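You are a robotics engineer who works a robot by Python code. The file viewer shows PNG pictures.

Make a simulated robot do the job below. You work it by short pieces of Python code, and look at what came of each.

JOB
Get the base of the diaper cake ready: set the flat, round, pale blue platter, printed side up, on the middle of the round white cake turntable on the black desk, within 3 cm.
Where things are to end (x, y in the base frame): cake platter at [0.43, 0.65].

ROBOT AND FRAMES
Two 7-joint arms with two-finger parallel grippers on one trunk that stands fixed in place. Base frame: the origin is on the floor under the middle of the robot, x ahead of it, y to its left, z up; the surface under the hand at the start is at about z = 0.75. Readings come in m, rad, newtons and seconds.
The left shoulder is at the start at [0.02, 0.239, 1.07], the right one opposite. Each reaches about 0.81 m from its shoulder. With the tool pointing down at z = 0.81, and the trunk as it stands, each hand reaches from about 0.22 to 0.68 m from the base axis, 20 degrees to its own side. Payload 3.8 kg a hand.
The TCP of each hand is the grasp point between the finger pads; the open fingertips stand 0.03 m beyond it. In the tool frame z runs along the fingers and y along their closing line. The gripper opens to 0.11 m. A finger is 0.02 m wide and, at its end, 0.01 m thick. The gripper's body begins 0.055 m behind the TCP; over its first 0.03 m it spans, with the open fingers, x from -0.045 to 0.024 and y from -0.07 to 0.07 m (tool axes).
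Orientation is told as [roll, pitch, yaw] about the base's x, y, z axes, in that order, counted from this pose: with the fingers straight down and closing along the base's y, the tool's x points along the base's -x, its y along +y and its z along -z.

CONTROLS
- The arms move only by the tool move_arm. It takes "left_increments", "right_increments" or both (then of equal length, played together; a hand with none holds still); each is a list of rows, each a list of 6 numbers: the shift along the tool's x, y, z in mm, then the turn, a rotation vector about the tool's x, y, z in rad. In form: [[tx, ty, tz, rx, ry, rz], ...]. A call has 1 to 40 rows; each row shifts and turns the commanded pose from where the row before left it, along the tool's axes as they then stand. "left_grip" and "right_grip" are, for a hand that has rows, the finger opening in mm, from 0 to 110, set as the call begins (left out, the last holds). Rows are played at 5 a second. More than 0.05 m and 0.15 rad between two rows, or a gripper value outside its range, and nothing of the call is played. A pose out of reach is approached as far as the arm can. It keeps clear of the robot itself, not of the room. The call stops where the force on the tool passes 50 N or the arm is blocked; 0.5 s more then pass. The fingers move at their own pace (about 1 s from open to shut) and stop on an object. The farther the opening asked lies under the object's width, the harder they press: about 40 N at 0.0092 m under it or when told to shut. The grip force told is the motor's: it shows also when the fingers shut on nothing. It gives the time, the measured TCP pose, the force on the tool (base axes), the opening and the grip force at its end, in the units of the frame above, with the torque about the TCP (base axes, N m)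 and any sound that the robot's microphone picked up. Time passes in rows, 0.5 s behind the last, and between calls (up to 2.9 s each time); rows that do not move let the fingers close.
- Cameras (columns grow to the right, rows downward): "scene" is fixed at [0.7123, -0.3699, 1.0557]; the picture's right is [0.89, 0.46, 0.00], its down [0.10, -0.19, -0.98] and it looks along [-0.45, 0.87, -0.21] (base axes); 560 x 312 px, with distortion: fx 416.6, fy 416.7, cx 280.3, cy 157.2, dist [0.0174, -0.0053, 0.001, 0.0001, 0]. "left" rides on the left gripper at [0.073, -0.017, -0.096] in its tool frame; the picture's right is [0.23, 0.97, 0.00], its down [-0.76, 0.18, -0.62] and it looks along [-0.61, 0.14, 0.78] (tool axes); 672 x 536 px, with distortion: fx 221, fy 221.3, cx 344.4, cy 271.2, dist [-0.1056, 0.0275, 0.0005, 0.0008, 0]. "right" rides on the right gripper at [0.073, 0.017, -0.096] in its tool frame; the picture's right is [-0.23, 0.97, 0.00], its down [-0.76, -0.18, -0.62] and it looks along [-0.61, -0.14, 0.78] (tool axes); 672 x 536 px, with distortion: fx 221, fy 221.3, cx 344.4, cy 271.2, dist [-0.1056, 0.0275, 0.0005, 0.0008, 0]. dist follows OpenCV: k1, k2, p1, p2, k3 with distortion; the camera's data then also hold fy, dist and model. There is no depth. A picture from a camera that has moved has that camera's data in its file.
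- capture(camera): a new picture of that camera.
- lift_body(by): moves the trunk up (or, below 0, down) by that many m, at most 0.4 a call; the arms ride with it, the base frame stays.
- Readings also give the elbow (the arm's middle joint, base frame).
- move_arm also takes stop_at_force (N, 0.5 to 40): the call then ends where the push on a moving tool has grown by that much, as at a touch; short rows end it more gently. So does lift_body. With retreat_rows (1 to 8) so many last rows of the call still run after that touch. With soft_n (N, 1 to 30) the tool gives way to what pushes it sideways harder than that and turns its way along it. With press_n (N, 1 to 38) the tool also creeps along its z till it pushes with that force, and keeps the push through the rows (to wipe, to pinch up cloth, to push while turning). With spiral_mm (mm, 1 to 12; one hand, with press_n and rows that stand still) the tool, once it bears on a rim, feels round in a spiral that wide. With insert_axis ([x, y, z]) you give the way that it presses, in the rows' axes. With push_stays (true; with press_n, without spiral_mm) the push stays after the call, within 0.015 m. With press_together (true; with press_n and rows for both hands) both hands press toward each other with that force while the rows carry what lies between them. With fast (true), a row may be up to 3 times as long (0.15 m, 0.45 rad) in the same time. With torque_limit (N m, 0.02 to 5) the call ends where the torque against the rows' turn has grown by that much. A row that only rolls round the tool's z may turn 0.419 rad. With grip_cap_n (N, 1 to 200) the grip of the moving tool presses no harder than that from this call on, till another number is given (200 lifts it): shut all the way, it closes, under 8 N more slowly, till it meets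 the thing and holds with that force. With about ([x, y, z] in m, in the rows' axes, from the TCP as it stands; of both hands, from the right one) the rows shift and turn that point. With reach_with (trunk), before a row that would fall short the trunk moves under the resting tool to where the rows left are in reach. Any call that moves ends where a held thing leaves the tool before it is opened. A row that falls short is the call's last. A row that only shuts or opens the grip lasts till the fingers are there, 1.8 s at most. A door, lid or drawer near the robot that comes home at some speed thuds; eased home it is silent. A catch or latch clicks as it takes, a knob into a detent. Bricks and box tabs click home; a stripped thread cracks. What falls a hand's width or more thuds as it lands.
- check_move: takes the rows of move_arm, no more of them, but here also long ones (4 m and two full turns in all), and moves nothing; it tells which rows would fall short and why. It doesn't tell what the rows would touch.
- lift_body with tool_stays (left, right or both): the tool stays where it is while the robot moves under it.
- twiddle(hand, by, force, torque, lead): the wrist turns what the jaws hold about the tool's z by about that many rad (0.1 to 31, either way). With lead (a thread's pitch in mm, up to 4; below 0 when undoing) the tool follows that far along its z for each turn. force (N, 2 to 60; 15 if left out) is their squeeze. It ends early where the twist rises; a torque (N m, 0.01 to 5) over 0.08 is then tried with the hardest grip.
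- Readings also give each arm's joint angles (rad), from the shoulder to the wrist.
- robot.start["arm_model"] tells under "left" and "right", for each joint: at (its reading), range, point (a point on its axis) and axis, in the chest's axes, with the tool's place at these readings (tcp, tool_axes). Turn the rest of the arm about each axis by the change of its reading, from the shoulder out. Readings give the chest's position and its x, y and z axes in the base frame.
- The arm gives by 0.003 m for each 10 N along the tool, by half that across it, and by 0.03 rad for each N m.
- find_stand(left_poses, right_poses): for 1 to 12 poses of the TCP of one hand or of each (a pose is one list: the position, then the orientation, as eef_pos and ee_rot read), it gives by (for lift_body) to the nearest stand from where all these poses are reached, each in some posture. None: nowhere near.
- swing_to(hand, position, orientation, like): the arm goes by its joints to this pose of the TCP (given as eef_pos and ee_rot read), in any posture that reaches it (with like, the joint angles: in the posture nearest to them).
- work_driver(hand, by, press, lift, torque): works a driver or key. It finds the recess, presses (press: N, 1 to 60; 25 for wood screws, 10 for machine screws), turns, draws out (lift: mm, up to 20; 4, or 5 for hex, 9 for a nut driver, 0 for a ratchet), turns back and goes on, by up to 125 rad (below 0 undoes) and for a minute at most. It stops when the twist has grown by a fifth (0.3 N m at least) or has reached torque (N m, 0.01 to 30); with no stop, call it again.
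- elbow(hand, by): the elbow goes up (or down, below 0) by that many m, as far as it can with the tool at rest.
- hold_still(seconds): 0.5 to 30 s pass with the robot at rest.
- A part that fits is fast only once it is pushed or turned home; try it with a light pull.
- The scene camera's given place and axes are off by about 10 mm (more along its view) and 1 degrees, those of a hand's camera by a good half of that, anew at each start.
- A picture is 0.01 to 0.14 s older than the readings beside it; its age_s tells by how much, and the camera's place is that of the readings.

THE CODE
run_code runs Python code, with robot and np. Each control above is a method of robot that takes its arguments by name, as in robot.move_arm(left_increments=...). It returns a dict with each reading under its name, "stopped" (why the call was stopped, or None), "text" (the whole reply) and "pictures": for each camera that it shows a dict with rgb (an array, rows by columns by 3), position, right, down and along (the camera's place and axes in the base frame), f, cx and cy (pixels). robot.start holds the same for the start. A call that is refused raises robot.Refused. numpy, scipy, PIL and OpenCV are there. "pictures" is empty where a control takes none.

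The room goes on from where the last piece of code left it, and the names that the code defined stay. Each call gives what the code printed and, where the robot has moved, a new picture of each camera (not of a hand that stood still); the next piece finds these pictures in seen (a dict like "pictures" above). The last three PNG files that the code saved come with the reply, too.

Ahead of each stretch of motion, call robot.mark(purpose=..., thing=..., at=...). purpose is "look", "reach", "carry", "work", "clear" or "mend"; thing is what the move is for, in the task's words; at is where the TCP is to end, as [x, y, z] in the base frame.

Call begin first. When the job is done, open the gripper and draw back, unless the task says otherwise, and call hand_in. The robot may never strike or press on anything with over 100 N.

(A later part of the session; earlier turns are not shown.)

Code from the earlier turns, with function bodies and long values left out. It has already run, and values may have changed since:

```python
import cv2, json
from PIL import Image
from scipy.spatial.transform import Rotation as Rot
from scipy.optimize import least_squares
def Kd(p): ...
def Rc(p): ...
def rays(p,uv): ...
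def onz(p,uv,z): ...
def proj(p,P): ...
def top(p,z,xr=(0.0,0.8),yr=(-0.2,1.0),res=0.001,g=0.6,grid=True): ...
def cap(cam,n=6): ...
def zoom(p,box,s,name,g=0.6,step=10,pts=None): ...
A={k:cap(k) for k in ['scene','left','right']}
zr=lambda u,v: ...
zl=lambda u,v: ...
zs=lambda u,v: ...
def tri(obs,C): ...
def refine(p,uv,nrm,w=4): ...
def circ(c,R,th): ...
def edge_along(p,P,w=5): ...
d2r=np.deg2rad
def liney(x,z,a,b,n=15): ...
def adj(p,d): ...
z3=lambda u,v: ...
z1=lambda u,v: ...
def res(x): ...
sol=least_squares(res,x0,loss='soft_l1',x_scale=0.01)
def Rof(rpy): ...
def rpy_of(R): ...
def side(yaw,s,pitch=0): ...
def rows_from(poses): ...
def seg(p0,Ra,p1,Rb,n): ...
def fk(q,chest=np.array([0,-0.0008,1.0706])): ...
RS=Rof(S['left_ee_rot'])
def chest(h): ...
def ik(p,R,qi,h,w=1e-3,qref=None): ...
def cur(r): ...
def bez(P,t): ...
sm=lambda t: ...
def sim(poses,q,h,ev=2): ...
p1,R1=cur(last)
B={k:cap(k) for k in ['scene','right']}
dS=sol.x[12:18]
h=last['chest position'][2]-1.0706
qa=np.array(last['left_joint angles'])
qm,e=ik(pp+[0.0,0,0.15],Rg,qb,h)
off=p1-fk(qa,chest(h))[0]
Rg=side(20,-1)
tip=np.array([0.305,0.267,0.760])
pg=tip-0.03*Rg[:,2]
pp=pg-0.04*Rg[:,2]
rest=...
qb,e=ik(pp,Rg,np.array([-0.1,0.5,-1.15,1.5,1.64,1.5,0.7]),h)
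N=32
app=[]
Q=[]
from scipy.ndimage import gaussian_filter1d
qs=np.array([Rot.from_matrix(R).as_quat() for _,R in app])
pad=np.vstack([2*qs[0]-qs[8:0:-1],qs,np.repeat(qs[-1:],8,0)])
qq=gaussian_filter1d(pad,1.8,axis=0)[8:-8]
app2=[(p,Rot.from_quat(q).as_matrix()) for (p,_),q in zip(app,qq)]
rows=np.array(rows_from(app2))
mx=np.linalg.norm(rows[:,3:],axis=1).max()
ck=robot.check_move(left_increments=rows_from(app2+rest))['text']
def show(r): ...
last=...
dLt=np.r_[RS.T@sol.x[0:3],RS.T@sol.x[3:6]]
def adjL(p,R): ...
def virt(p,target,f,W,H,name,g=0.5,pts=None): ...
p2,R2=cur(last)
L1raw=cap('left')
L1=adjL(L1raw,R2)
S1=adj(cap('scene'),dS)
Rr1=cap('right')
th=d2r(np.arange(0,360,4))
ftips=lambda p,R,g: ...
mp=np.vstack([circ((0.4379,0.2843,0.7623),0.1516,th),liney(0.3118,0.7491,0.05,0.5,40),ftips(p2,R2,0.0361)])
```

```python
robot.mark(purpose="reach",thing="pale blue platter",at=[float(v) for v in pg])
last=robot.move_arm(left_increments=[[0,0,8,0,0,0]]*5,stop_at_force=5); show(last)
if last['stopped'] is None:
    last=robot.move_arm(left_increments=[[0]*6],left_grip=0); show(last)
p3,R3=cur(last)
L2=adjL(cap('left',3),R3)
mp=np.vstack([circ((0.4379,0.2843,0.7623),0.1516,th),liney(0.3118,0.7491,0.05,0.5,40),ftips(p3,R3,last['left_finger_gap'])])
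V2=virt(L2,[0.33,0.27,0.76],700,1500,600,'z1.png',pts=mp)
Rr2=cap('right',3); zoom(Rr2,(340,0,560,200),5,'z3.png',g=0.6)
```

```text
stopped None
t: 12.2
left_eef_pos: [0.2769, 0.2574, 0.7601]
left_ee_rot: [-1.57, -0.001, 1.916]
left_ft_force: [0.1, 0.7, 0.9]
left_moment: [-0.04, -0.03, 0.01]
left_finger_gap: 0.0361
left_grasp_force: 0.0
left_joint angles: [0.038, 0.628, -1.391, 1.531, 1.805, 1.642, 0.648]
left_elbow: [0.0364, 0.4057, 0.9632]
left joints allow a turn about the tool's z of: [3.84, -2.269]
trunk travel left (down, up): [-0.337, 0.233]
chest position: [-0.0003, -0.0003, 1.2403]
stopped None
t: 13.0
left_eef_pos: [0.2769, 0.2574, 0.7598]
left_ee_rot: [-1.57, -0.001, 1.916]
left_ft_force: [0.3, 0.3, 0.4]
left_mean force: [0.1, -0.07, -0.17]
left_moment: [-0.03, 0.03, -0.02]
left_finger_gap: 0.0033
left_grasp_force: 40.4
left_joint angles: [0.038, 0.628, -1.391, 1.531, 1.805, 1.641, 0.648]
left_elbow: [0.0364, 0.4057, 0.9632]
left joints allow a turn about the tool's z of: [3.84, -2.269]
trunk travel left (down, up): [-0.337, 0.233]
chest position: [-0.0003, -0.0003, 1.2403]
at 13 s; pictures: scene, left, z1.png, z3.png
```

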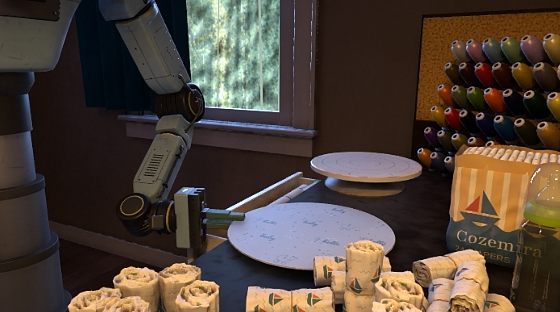

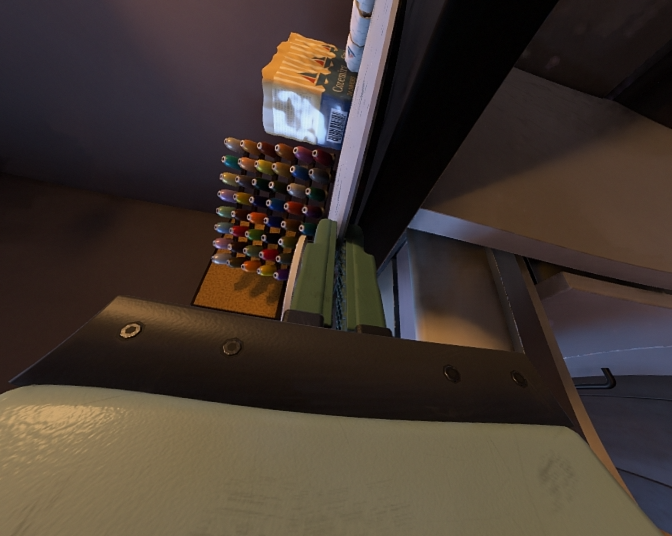

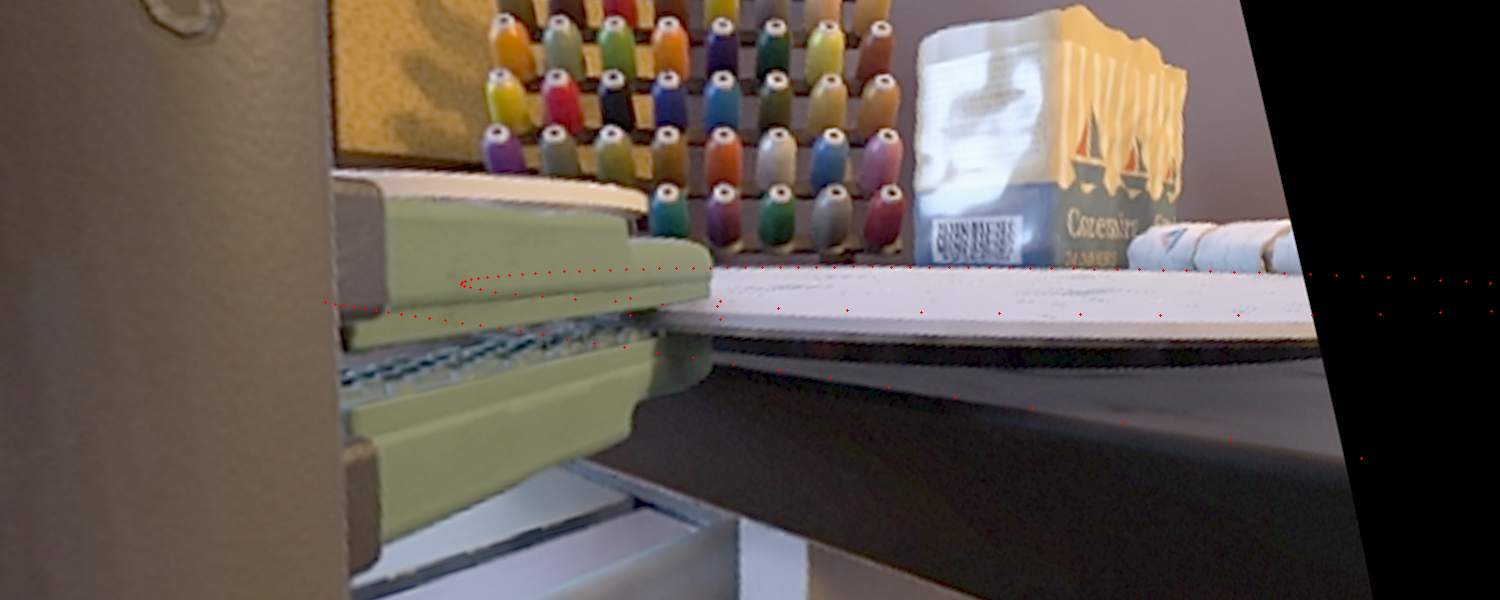

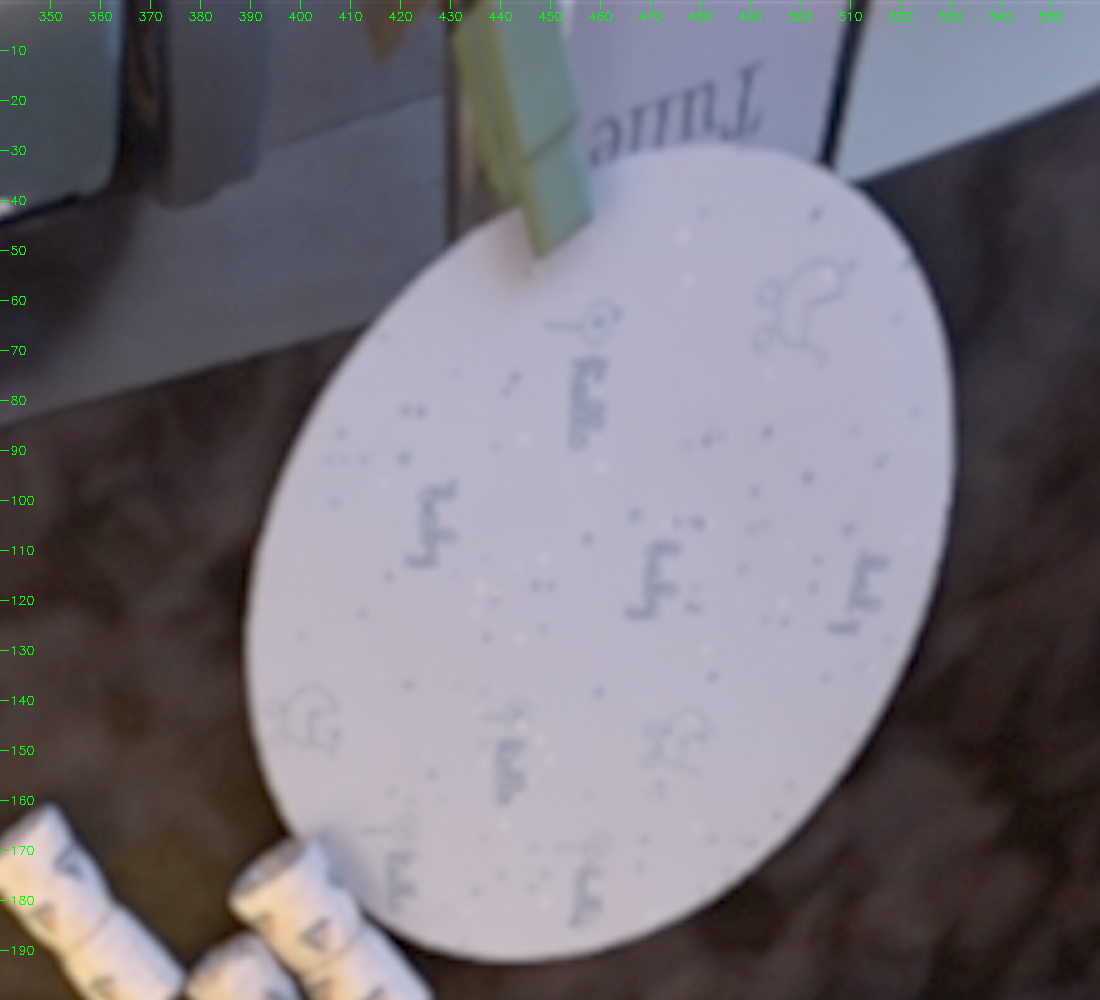

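```python
cmd=pg.copy()
def go(points,R=None,**kw):
    global cmd,last
    poses=[(cmd,Rg)]+[(np.array(p,float),Rg) for p in points]
    last=robot.move_arm(left_increments=rows_from(poses),**kw); show(last)
    cmd=poses[-1][0] if last['stopped'] is None else np.array(last['left_eef_pos'])
robot.mark(purpose="carry",thing="pale blue platter",at=[0.262,0.622,0.823])
go(cmd+np.cumsum(np.array([[-1,2,2],[-1.5,3,4],[-1.5,3,6],[-1,3,7],[-1,3,7],[0,2,4]])/1000,0))
p4,R4=cur(last)
L3=adjL(cap('left',3),R4); S3=adj(cap('scene',3),dS)
pc0=np.array([0.4379,0.2843,0.7623])
mp=np.vstack([circ(pc0+p4-p3,0.1516,th),ftips(p4,R4,last['left_finger_gap'])])
V3=virt(L3,np.array([0.33,0.27,0.76])+p4-p3,700,1500,600,'z1.png',pts=mp)
zoom(S3,(160,140,430,290),5,'z2.png',pts=proj(S3,mp))
```

```text
stopped None
t: 14.8
left_eef_pos: [0.271, 0.2735, 0.79]
left_ee_rot: [-1.565, 0.002, 1.916]
left_ft_force: [-0.5, 0.1, -1.9]
left_moment: [-0.06, 0.39, -0.02]
left_finger_gap: 0.0033
left_grasp_force: 39.4
left_joint angles: [0.035, 0.733, -1.398, 1.696, 1.82, 1.663, 0.593]
left_elbow: [0.0349, 0.4332, 0.9806]
left joints allow a turn about the tool's z of: [3.665, -2.443]
trunk travel left (down, up): [-0.337, 0.233]
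chest position: [-0.0002, -0.0001, 1.2394]
at 15 s; pictures: scene, left, z1.png, z2.png
```

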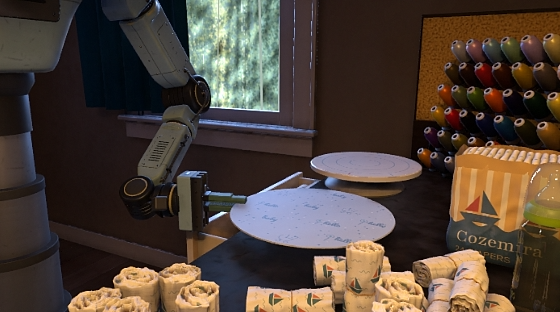

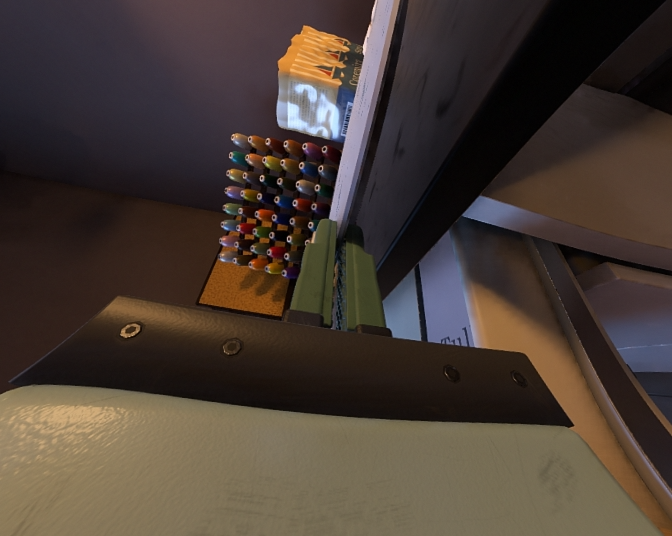

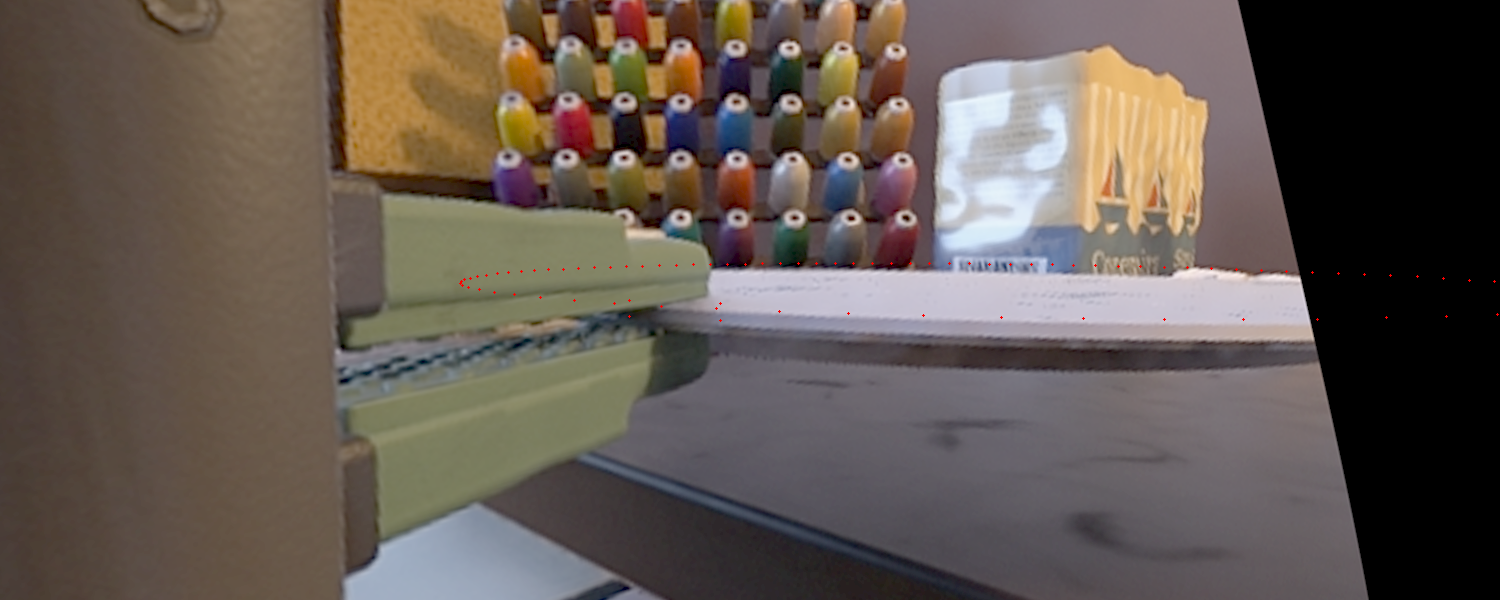

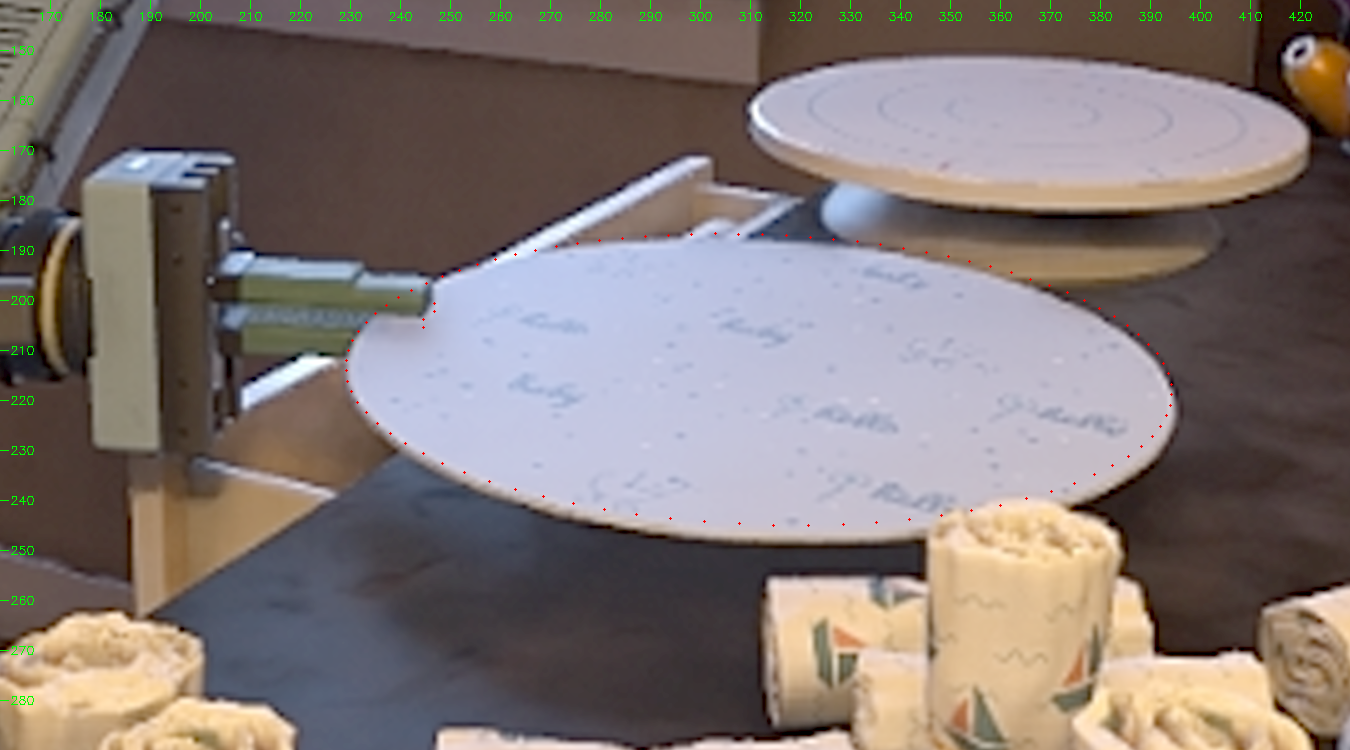

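```python
over=np.array([0.259,0.622,0.836])
pts=[bez([cmd,cmd+[-0.002,0.005,0.075],cmd+[-0.004,0.06,0.10],over+[0,-0.01,0.04],over],0.7*sm(t)+0.3*t) for t in np.linspace(0,1,25)[1:]]
rel=pc0-p3
print([(round(np.hypot(*(p+rel)[:2]-np.array([0.43,0.65]))-0.293,3),round(p[2]-0.013-0.812,3)) for p in pts])
ck=robot.check_move(left_increments=rows_from([(cmd,Rg)]+[(p,Rg) for p in pts]+[(over-[0,0,0.018],Rg),(over-[0.06,0.02,0.018],Rg)]))['text']; print(ck)
ok=all(np.hypot(*(p+rel)[:2]-np.array([0.43,0.65]))>0.31 or p[2]>0.835 for p in pts)
if ck.startswith('every') and ok:
    robot.mark(purpose="carry",thing="pale blue platter",at=[0.259,0.622,0.823])
    go(pts)
    p5,R5=cur(last)
    L4=adjL(cap('left',3),R5); S4=adj(cap('scene',3),dS)
    mp=np.vstack([circ(rel+p5,0.1516,th),circ((0.4308,0.6498,0.8121),0.14,th)])
    V4=virt(L4,np.array([0.33,0.27,0.75])+p5-p3,700,1500,600,'z1.png',pts=mp)
    zoom(S4,(250,110,440,210),8,'z2.png',pts=proj(S4,mp))
```

```text
[(np.float64(0.057), np.float64(-0.03)), (np.float64(0.056), np.float64(-0.024)), (np.float64(0.054), np.float64(-0.016)), (np.float64(0.052), np.float64(-0.008)), (np.float64(0.047), np.float64(0.001)), (np.float64(0.04), np.float64(0.01)), (np.float64(0.03), np.float64(0.019)), (np.float64(0.017), np.float64(0.027)), (np.float64(-0.0), np.float64(0.033)), (np.float64(-0.021), np.float64(0.039)), (np.float64(-0.046), np.float64(0.043)), (np.float64(-0.073), np.float64(0.046)), (np.float64(-0.103), np.float64(0.047)), (np.float64(-0.133), np.float64(0.047)), (np.float64(-0.163), np.float64(0.045)), (np.float64(-0.192), np.float64(0.043)), (np.float64(-0.218), np.float64(0.039)), (np.float64(-0.24), np.float64(0.035)), (np.float64(-0.258), np.float64(0.03)), (np.float64(-0.271), np.float64(0.026)), (np.float64(-0.279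), np.float64(0.021)), (np.float64(-0.282), np.float64(0.017)), (np.float64(-0.283), np.float64(0.014)), (np.float64(-0.283), np.float64(0.011))]
every row is in reach
stopped None
t: 20.7
left_eef_pos: [0.2593, 0.6226, 0.8362]
left_ee_rot: [-1.572, 0.002, 1.924]
left_ft_force: [-0.3, -0.1, -2.4]
left_moment: [-0.03, 0.37, 0.02]
left_finger_gap: 0.0039
left_grasp_force: 40.0
left_joint angles: [-0.007, 1.309, -1.368, 1.365, 1.885, 1.412, 1.457]
left_elbow: [0.0238, 0.5433, 1.1277]
left joints allow a turn about the tool's z of: [4.363, -1.571]
trunk travel left (down, up): [-0.337, 0.233]
chest position: [0.0001, 0.0007, 1.2405]
at 21 s; pictures: scene, left, z1.png, z2.png
```

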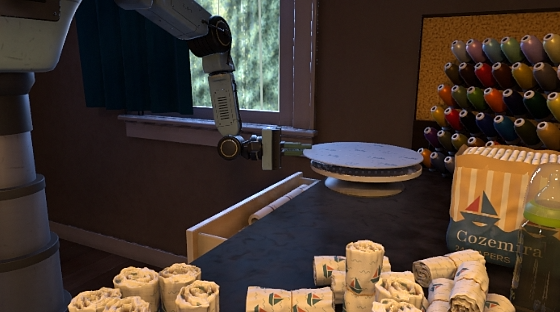

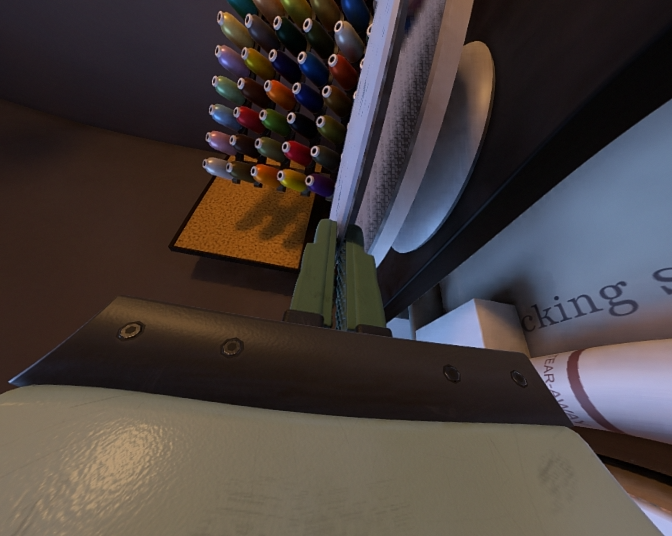

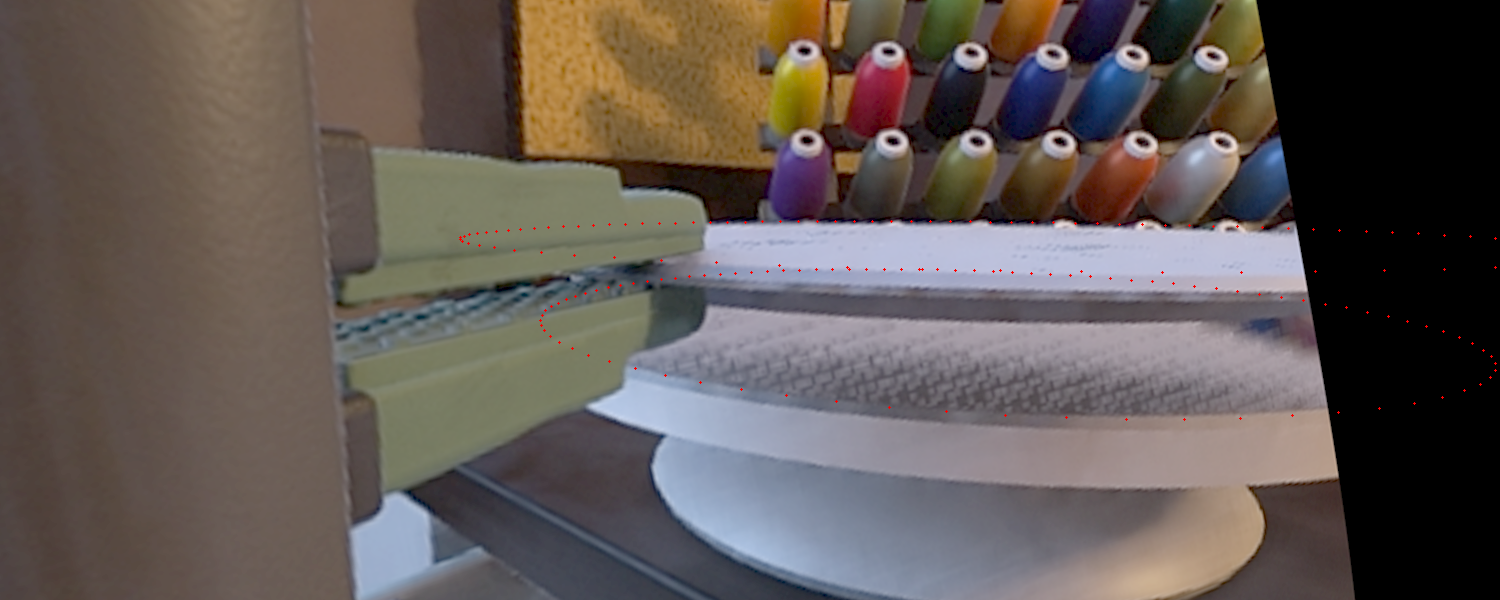

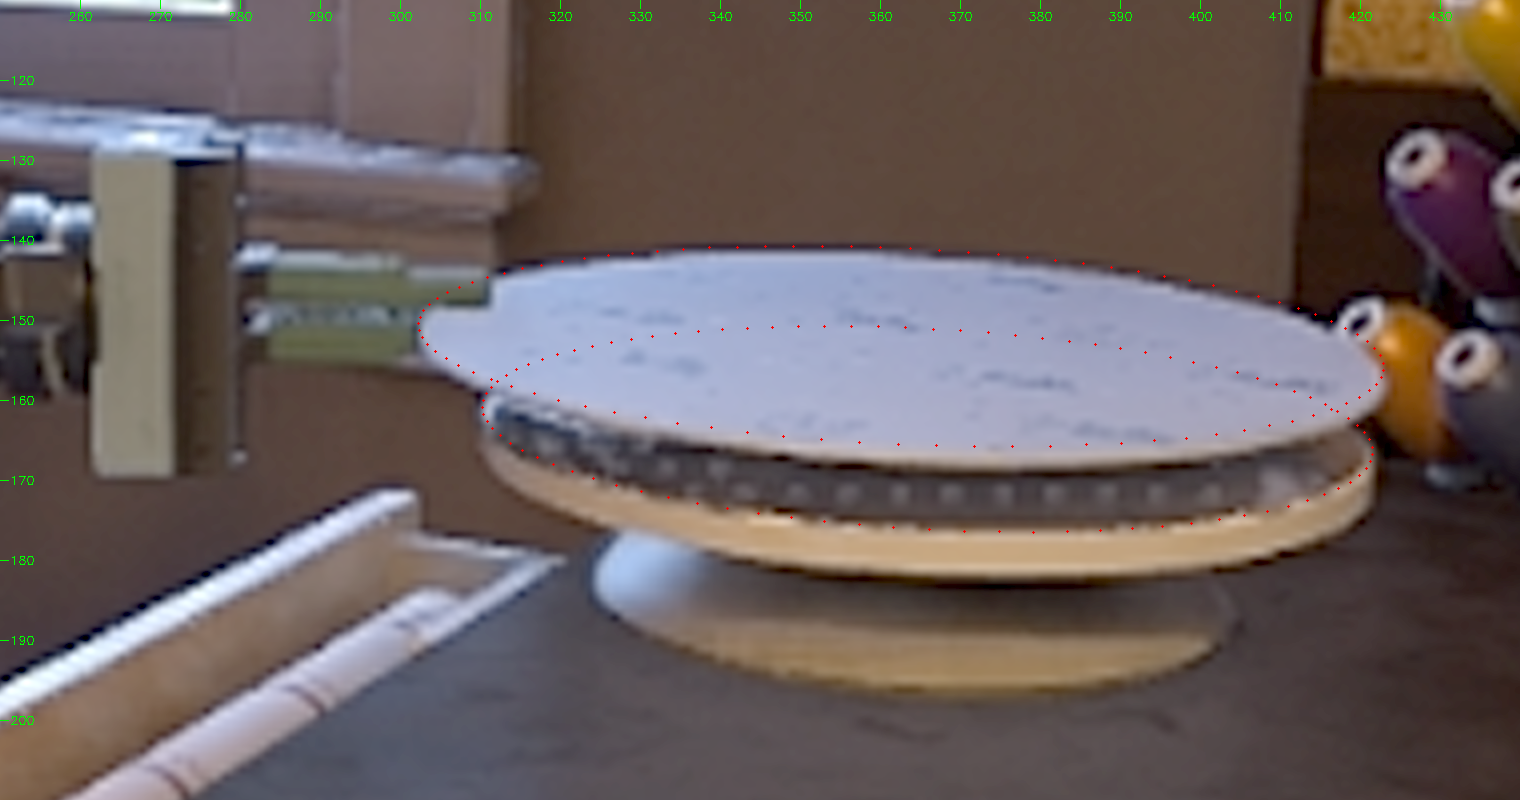

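```python
robot.mark(purpose="carry",thing="pale blue platter",at=[0.2575,0.622,0.823])
go(cmd+np.cumsum(np.array([[-0.7,0,-3],[-0.5,0,-3],[-0.3,0,-2.5],[0,0,-2],[0,0,-1.5],[0,0,-1.2]])/1000,0),stop_at_force=4)
p5,R5=cur(last)
L4=adjL(cap('left',3),R5); S4=adj(cap('scene',3),dS)
mp=np.vstack([circ(rel+p5,0.1516,th),circ((0.4308,0.6498,0.8121),0.14,th)])
V4=virt(L4,np.array([0.33,0.27,0.75])+p5-p3,700,1500,600,'z1.png',pts=mp)
zoom(S4,(250,110,440,210),8,'z2.png',pts=proj(S4,mp))
```

```text
stopped None
t: 22.2
left_eef_pos: [0.2564, 0.6232, 0.8235]
left_ee_rot: [-1.574, 0.002, 1.924]
left_ft_force: [0.0, -0.1, -2.2]
left_moment: [-0.06, 0.38, 0.0]
left_finger_gap: 0.0039
left_grasp_force: 40.2
left_joint angles: [-0.009, 1.269, -1.368, 1.312, 1.874, 1.412, 1.471]
left_elbow: [0.0266, 0.5378, 1.1183]
left joints allow a turn about the tool's z of: [4.363, -1.396]
trunk travel left (down, up): [-0.337, 0.233]
chest position: [0.0, 0.0007, 1.2405]
at 22 s; pictures: scene, left, z1.png, z2.png
```

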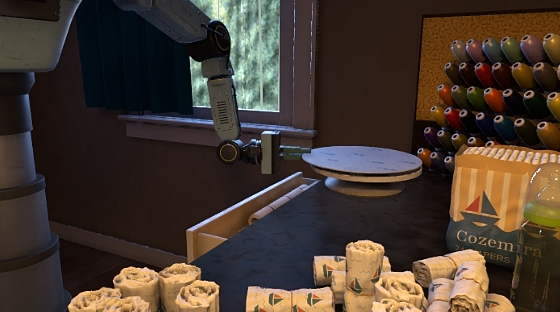

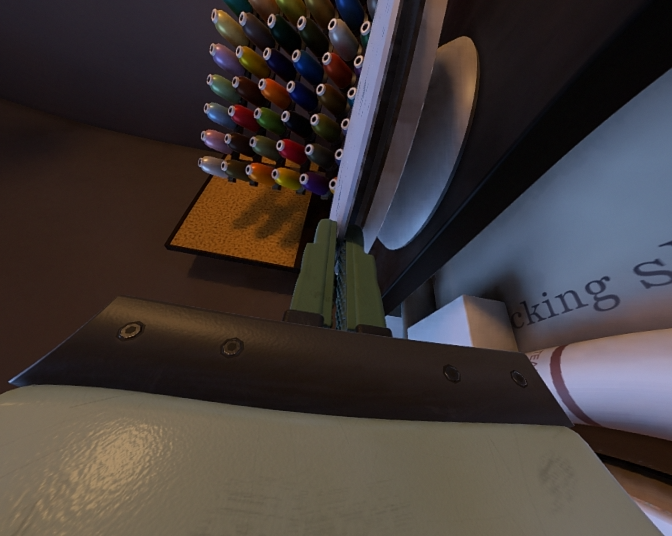

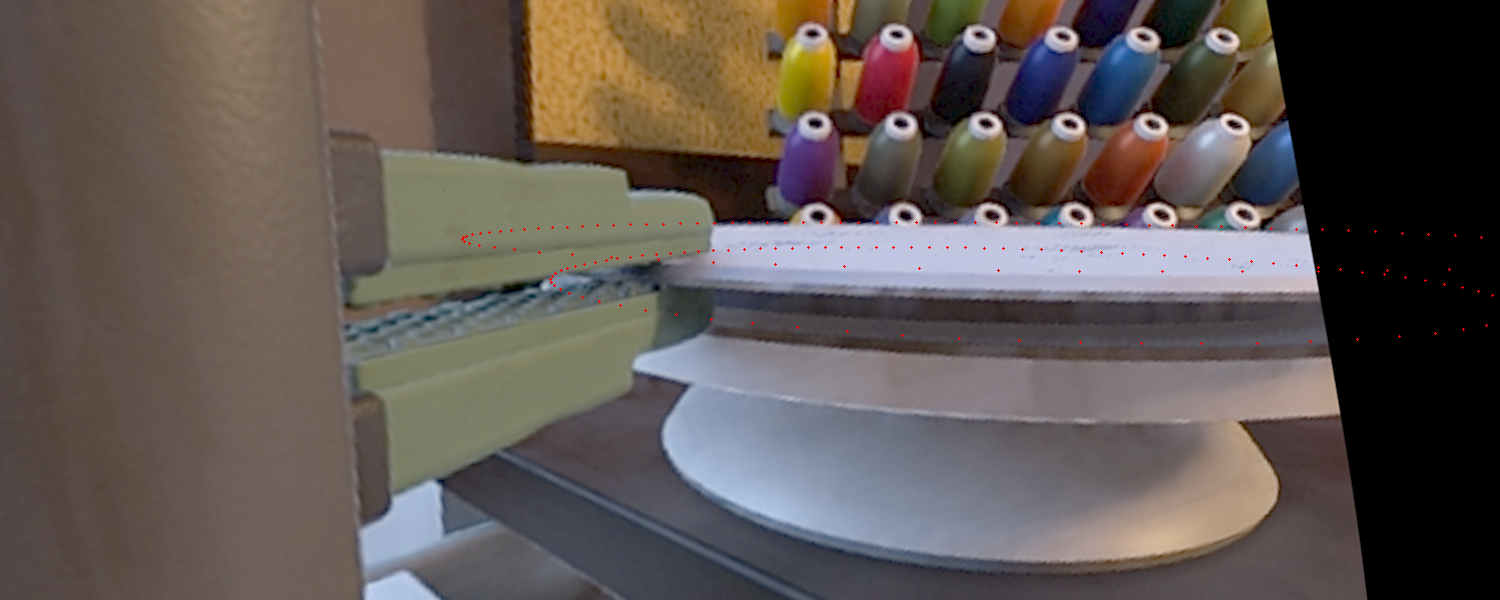

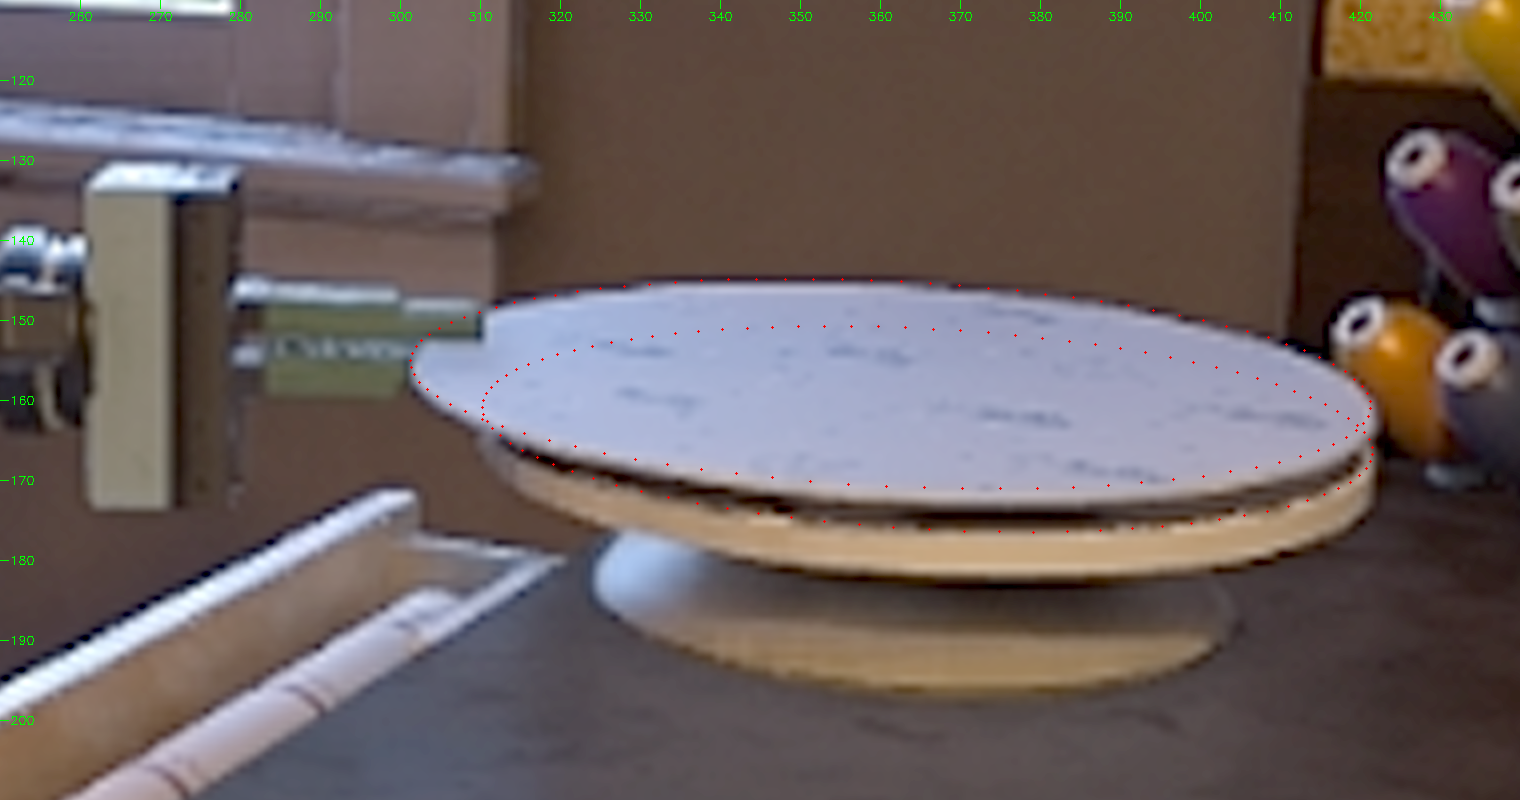

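```python
robot.mark(purpose="carry",thing="pale blue platter",at=[0.2575,0.622,0.8205])
go(cmd+np.cumsum(np.array([[0.6,0,-1],[0.4,0,-1],[0,0,-1]])/1000,0),stop_at_force=3)
p5,R5=cur(last)
L4=adjL(cap('left',3),R5)
mp=np.vstack([circ(rel+p5,0.1516,th),circ((0.4308,0.6498,0.8105),0.14,th)])
V4=virt(L4,np.array([0.33,0.27,0.75])+p5-p3,700,1500,600,'z1.png',pts=mp)
```

```text
stopped stopped in row 3 (left hand): the force on the tool changed by as much as was asked; the commanded pose now lies on the row's line, as far along as the tool got
t: 23.6
left_eef_pos: [0.2596, 0.6229, 0.8219]
left_ee_rot: [-1.579, 0.002, 1.924]
left_ft_force: [0.2, -0.3, 1.1]
left_moment: [-0.1, 0.21, -0.03]
left_finger_gap: 0.0035
left_grasp_force: 40.2
left_joint angles: [-0.007, 1.255, -1.365, 1.292, 1.871, 1.41, 1.477]
left_elbow: [0.0245, 0.535, 1.1144]
left joints allow a turn about the tool's z of: [4.538, -1.396]
trunk travel left (down, up): [-0.337, 0.233]
chest position: [-0.0001, 0.0004, 1.2405]
stopped in row 3 (left hand): the force on the tool changed by as much as was asked; the commanded pose now lies on the row's line, as far along as the tool got
at 24 s; pictures: scene, z1.png
```

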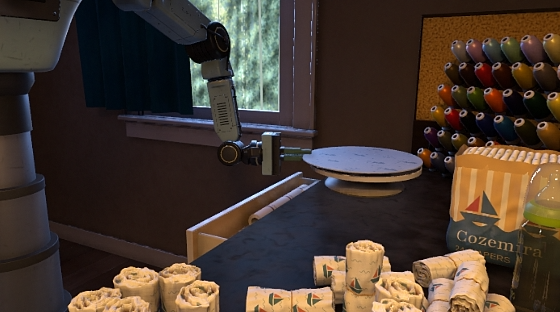

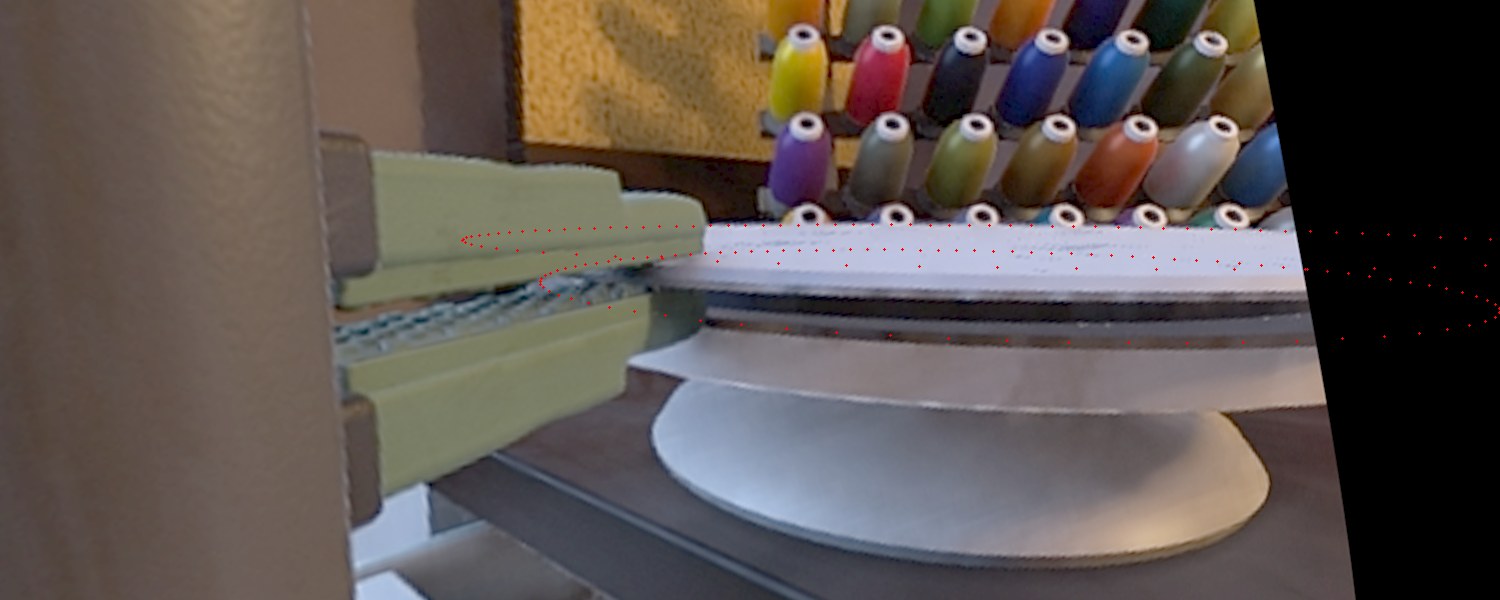

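```python
rows=[[0,0,0,0,0,0]]+[[0,-up,-d,0,0,0] for d,up in [(2,0),(5,0),(9,0),(13,0),(16,2),(16,5),(13,7),(8,6),(3,3)]]
ck=robot.check_move(left_increments=rows)['text']; print(ck)
if ck.startswith('every'):
    end=p5+R5@(np.sum(np.array(rows)[:,:3],0)/1000)
    robot.mark(purpose="clear",thing="pale blue platter",at=[float(v) for v in end])
    last=robot.move_arm(left_increments=rows,left_grip=36); show(last)
p6,R6=cur(last)
L5=adjL(cap('left',4),R6); S5=adj(cap('scene',6),dS); R5c=adj(cap('right',4),sol.x[6:12])
pc=rel+p5
e=edge_along(S5,circ(pc,0.1516,d2r(np.arange(35,215,5))),2)
eR=edge_along(R5c,circ(pc,0.1516,d2r(np.arange(190,390,5))),3)
def f(c):
    a=onz(S5,e[:,:2],c[2]); b=onz(R5c,eR[:,:2],c[2]-0.002)
    return np.r_[(np.hypot(*(a[:,:2]-c[:2]).T)-0.1516)/0.004,(np.hypot(*(b[:,:2]-c[:2]).T)-0.1516)/0.002,(c[2]-0.8245)/0.001]
c=least_squares(f,pc,loss='soft_l1').x; print('kinematic',pc,'seen',c,'off',np.hypot(c[0]-0.43,c[1]-0.65))
mp=circ(c,0.1516,th)
virt(L5,[0.40,0.65,0.82],700,1300,600,'z1.png',pts=mp)
zoom(S5,(250,110,440,210),7,'z2.png',pts=proj(S5,mp))
Image.fromarray(np.vstack([np.hstack([A['scene']['rgb'],S5['rgb']]),np.hstack([B['right']['rgb'][:330,112:],R5c['rgb'][:330,112:]])])).save('z3.png')
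```

```text
every row is in reach
stopped None
t: 26.8
left_eef_pos: [0.1786, 0.5933, 0.8451]
left_ee_rot: [-1.572, 0.001, 1.923]
left_ft_force: [0.7, -0.8, 0.0]
left_moment: [0.02, 0.02, -0.03]
left_finger_gap: 0.0356
left_grasp_force: 0.0
left_joint angles: [-0.183, 1.353, -1.405, 1.52, 1.881, 1.642, 1.424]
left_elbow: [0.0077, 0.5462, 1.1418]
left joints allow a turn about the tool's z of: [4.363, -1.571]
trunk travel left (down, up): [-0.337, 0.233]
chest position: [-0.0001, 0.0005, 1.2405]
kinematic [0.421 0.65  0.824] seen [0.423 0.653 0.823] off 0.00785678010524351
at 27 s; pictures: scene, left, z1.png, z2.png, z3.png
```

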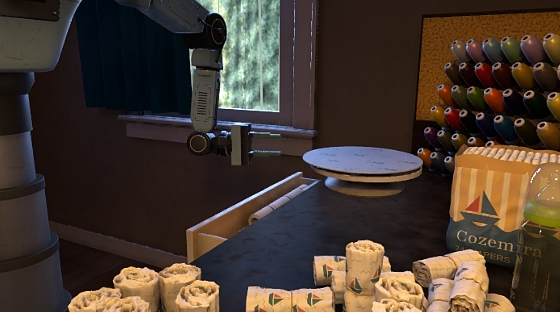

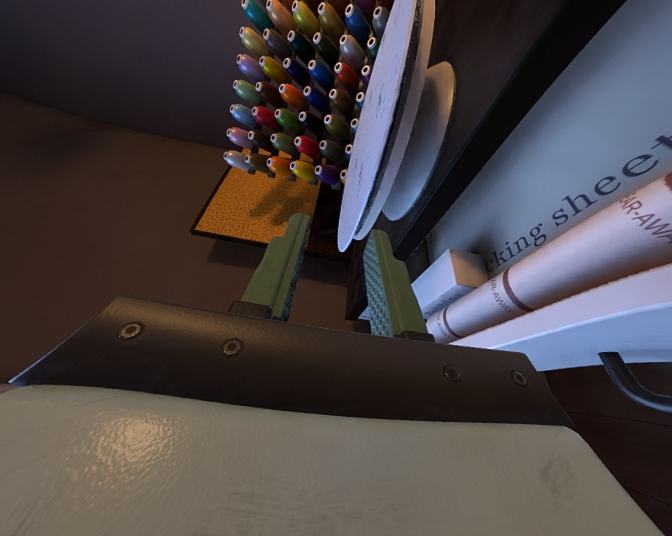

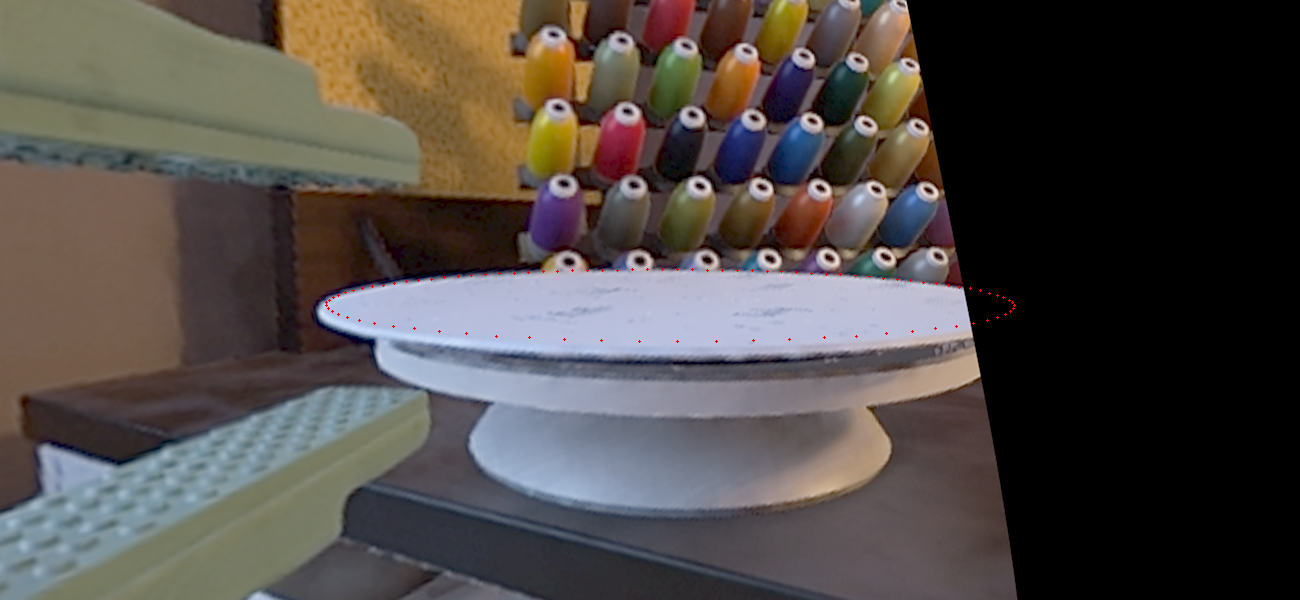

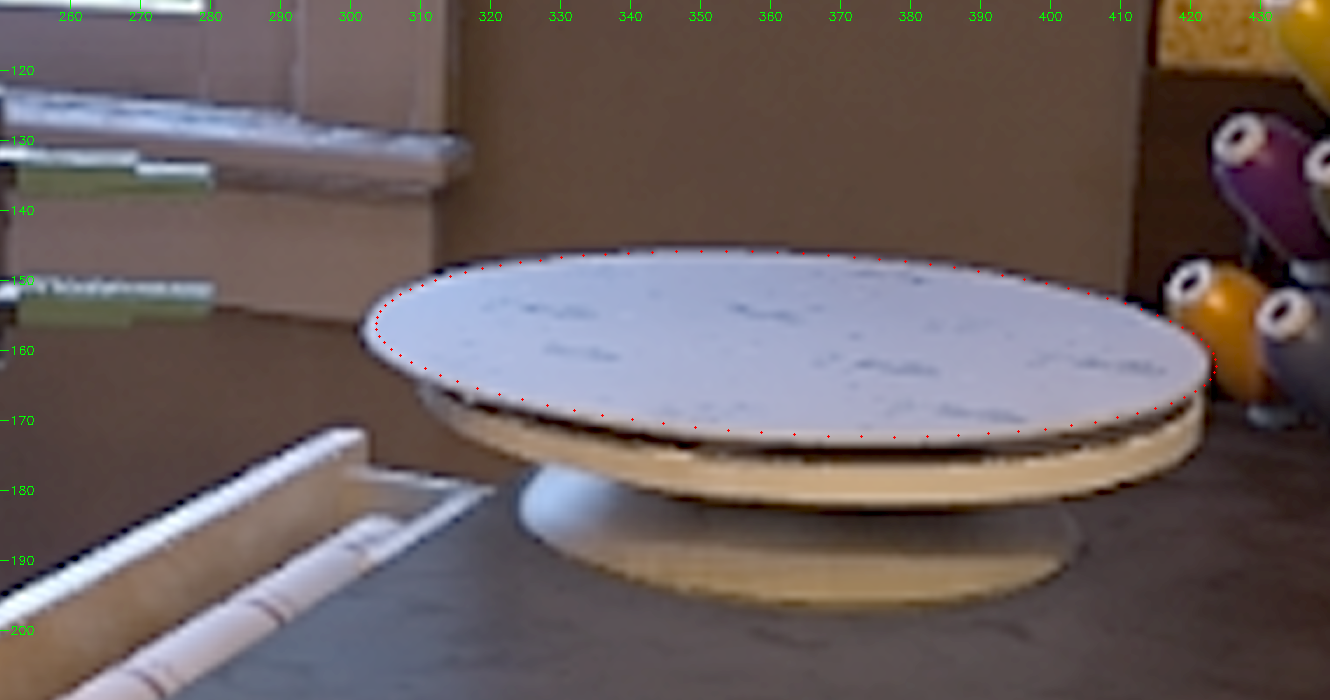

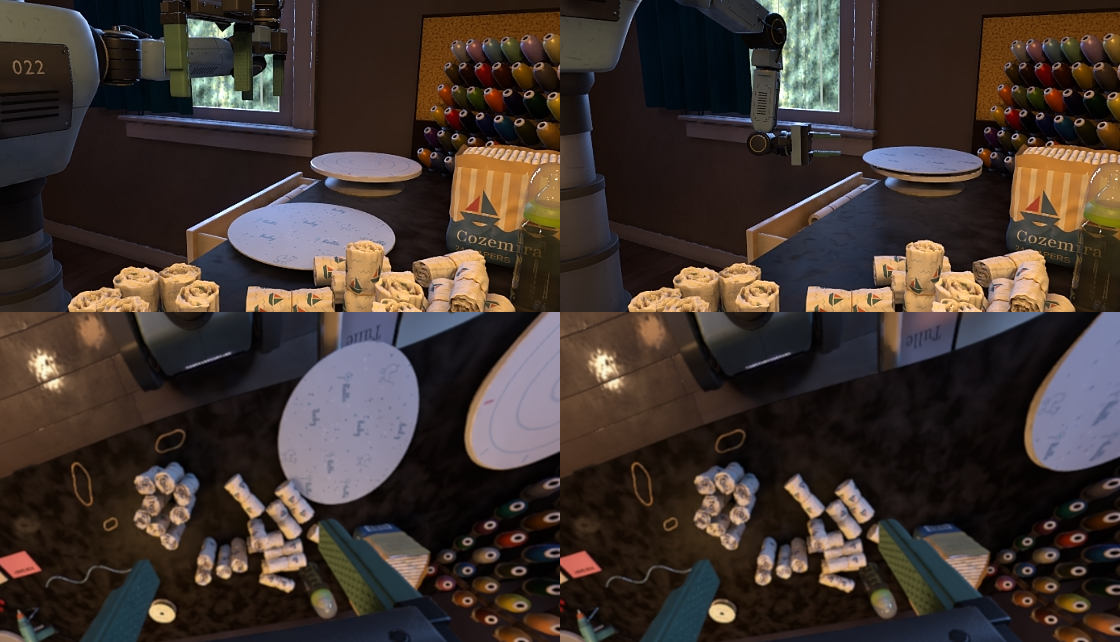

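Request:
hand_in()

```text
Handed in.
```

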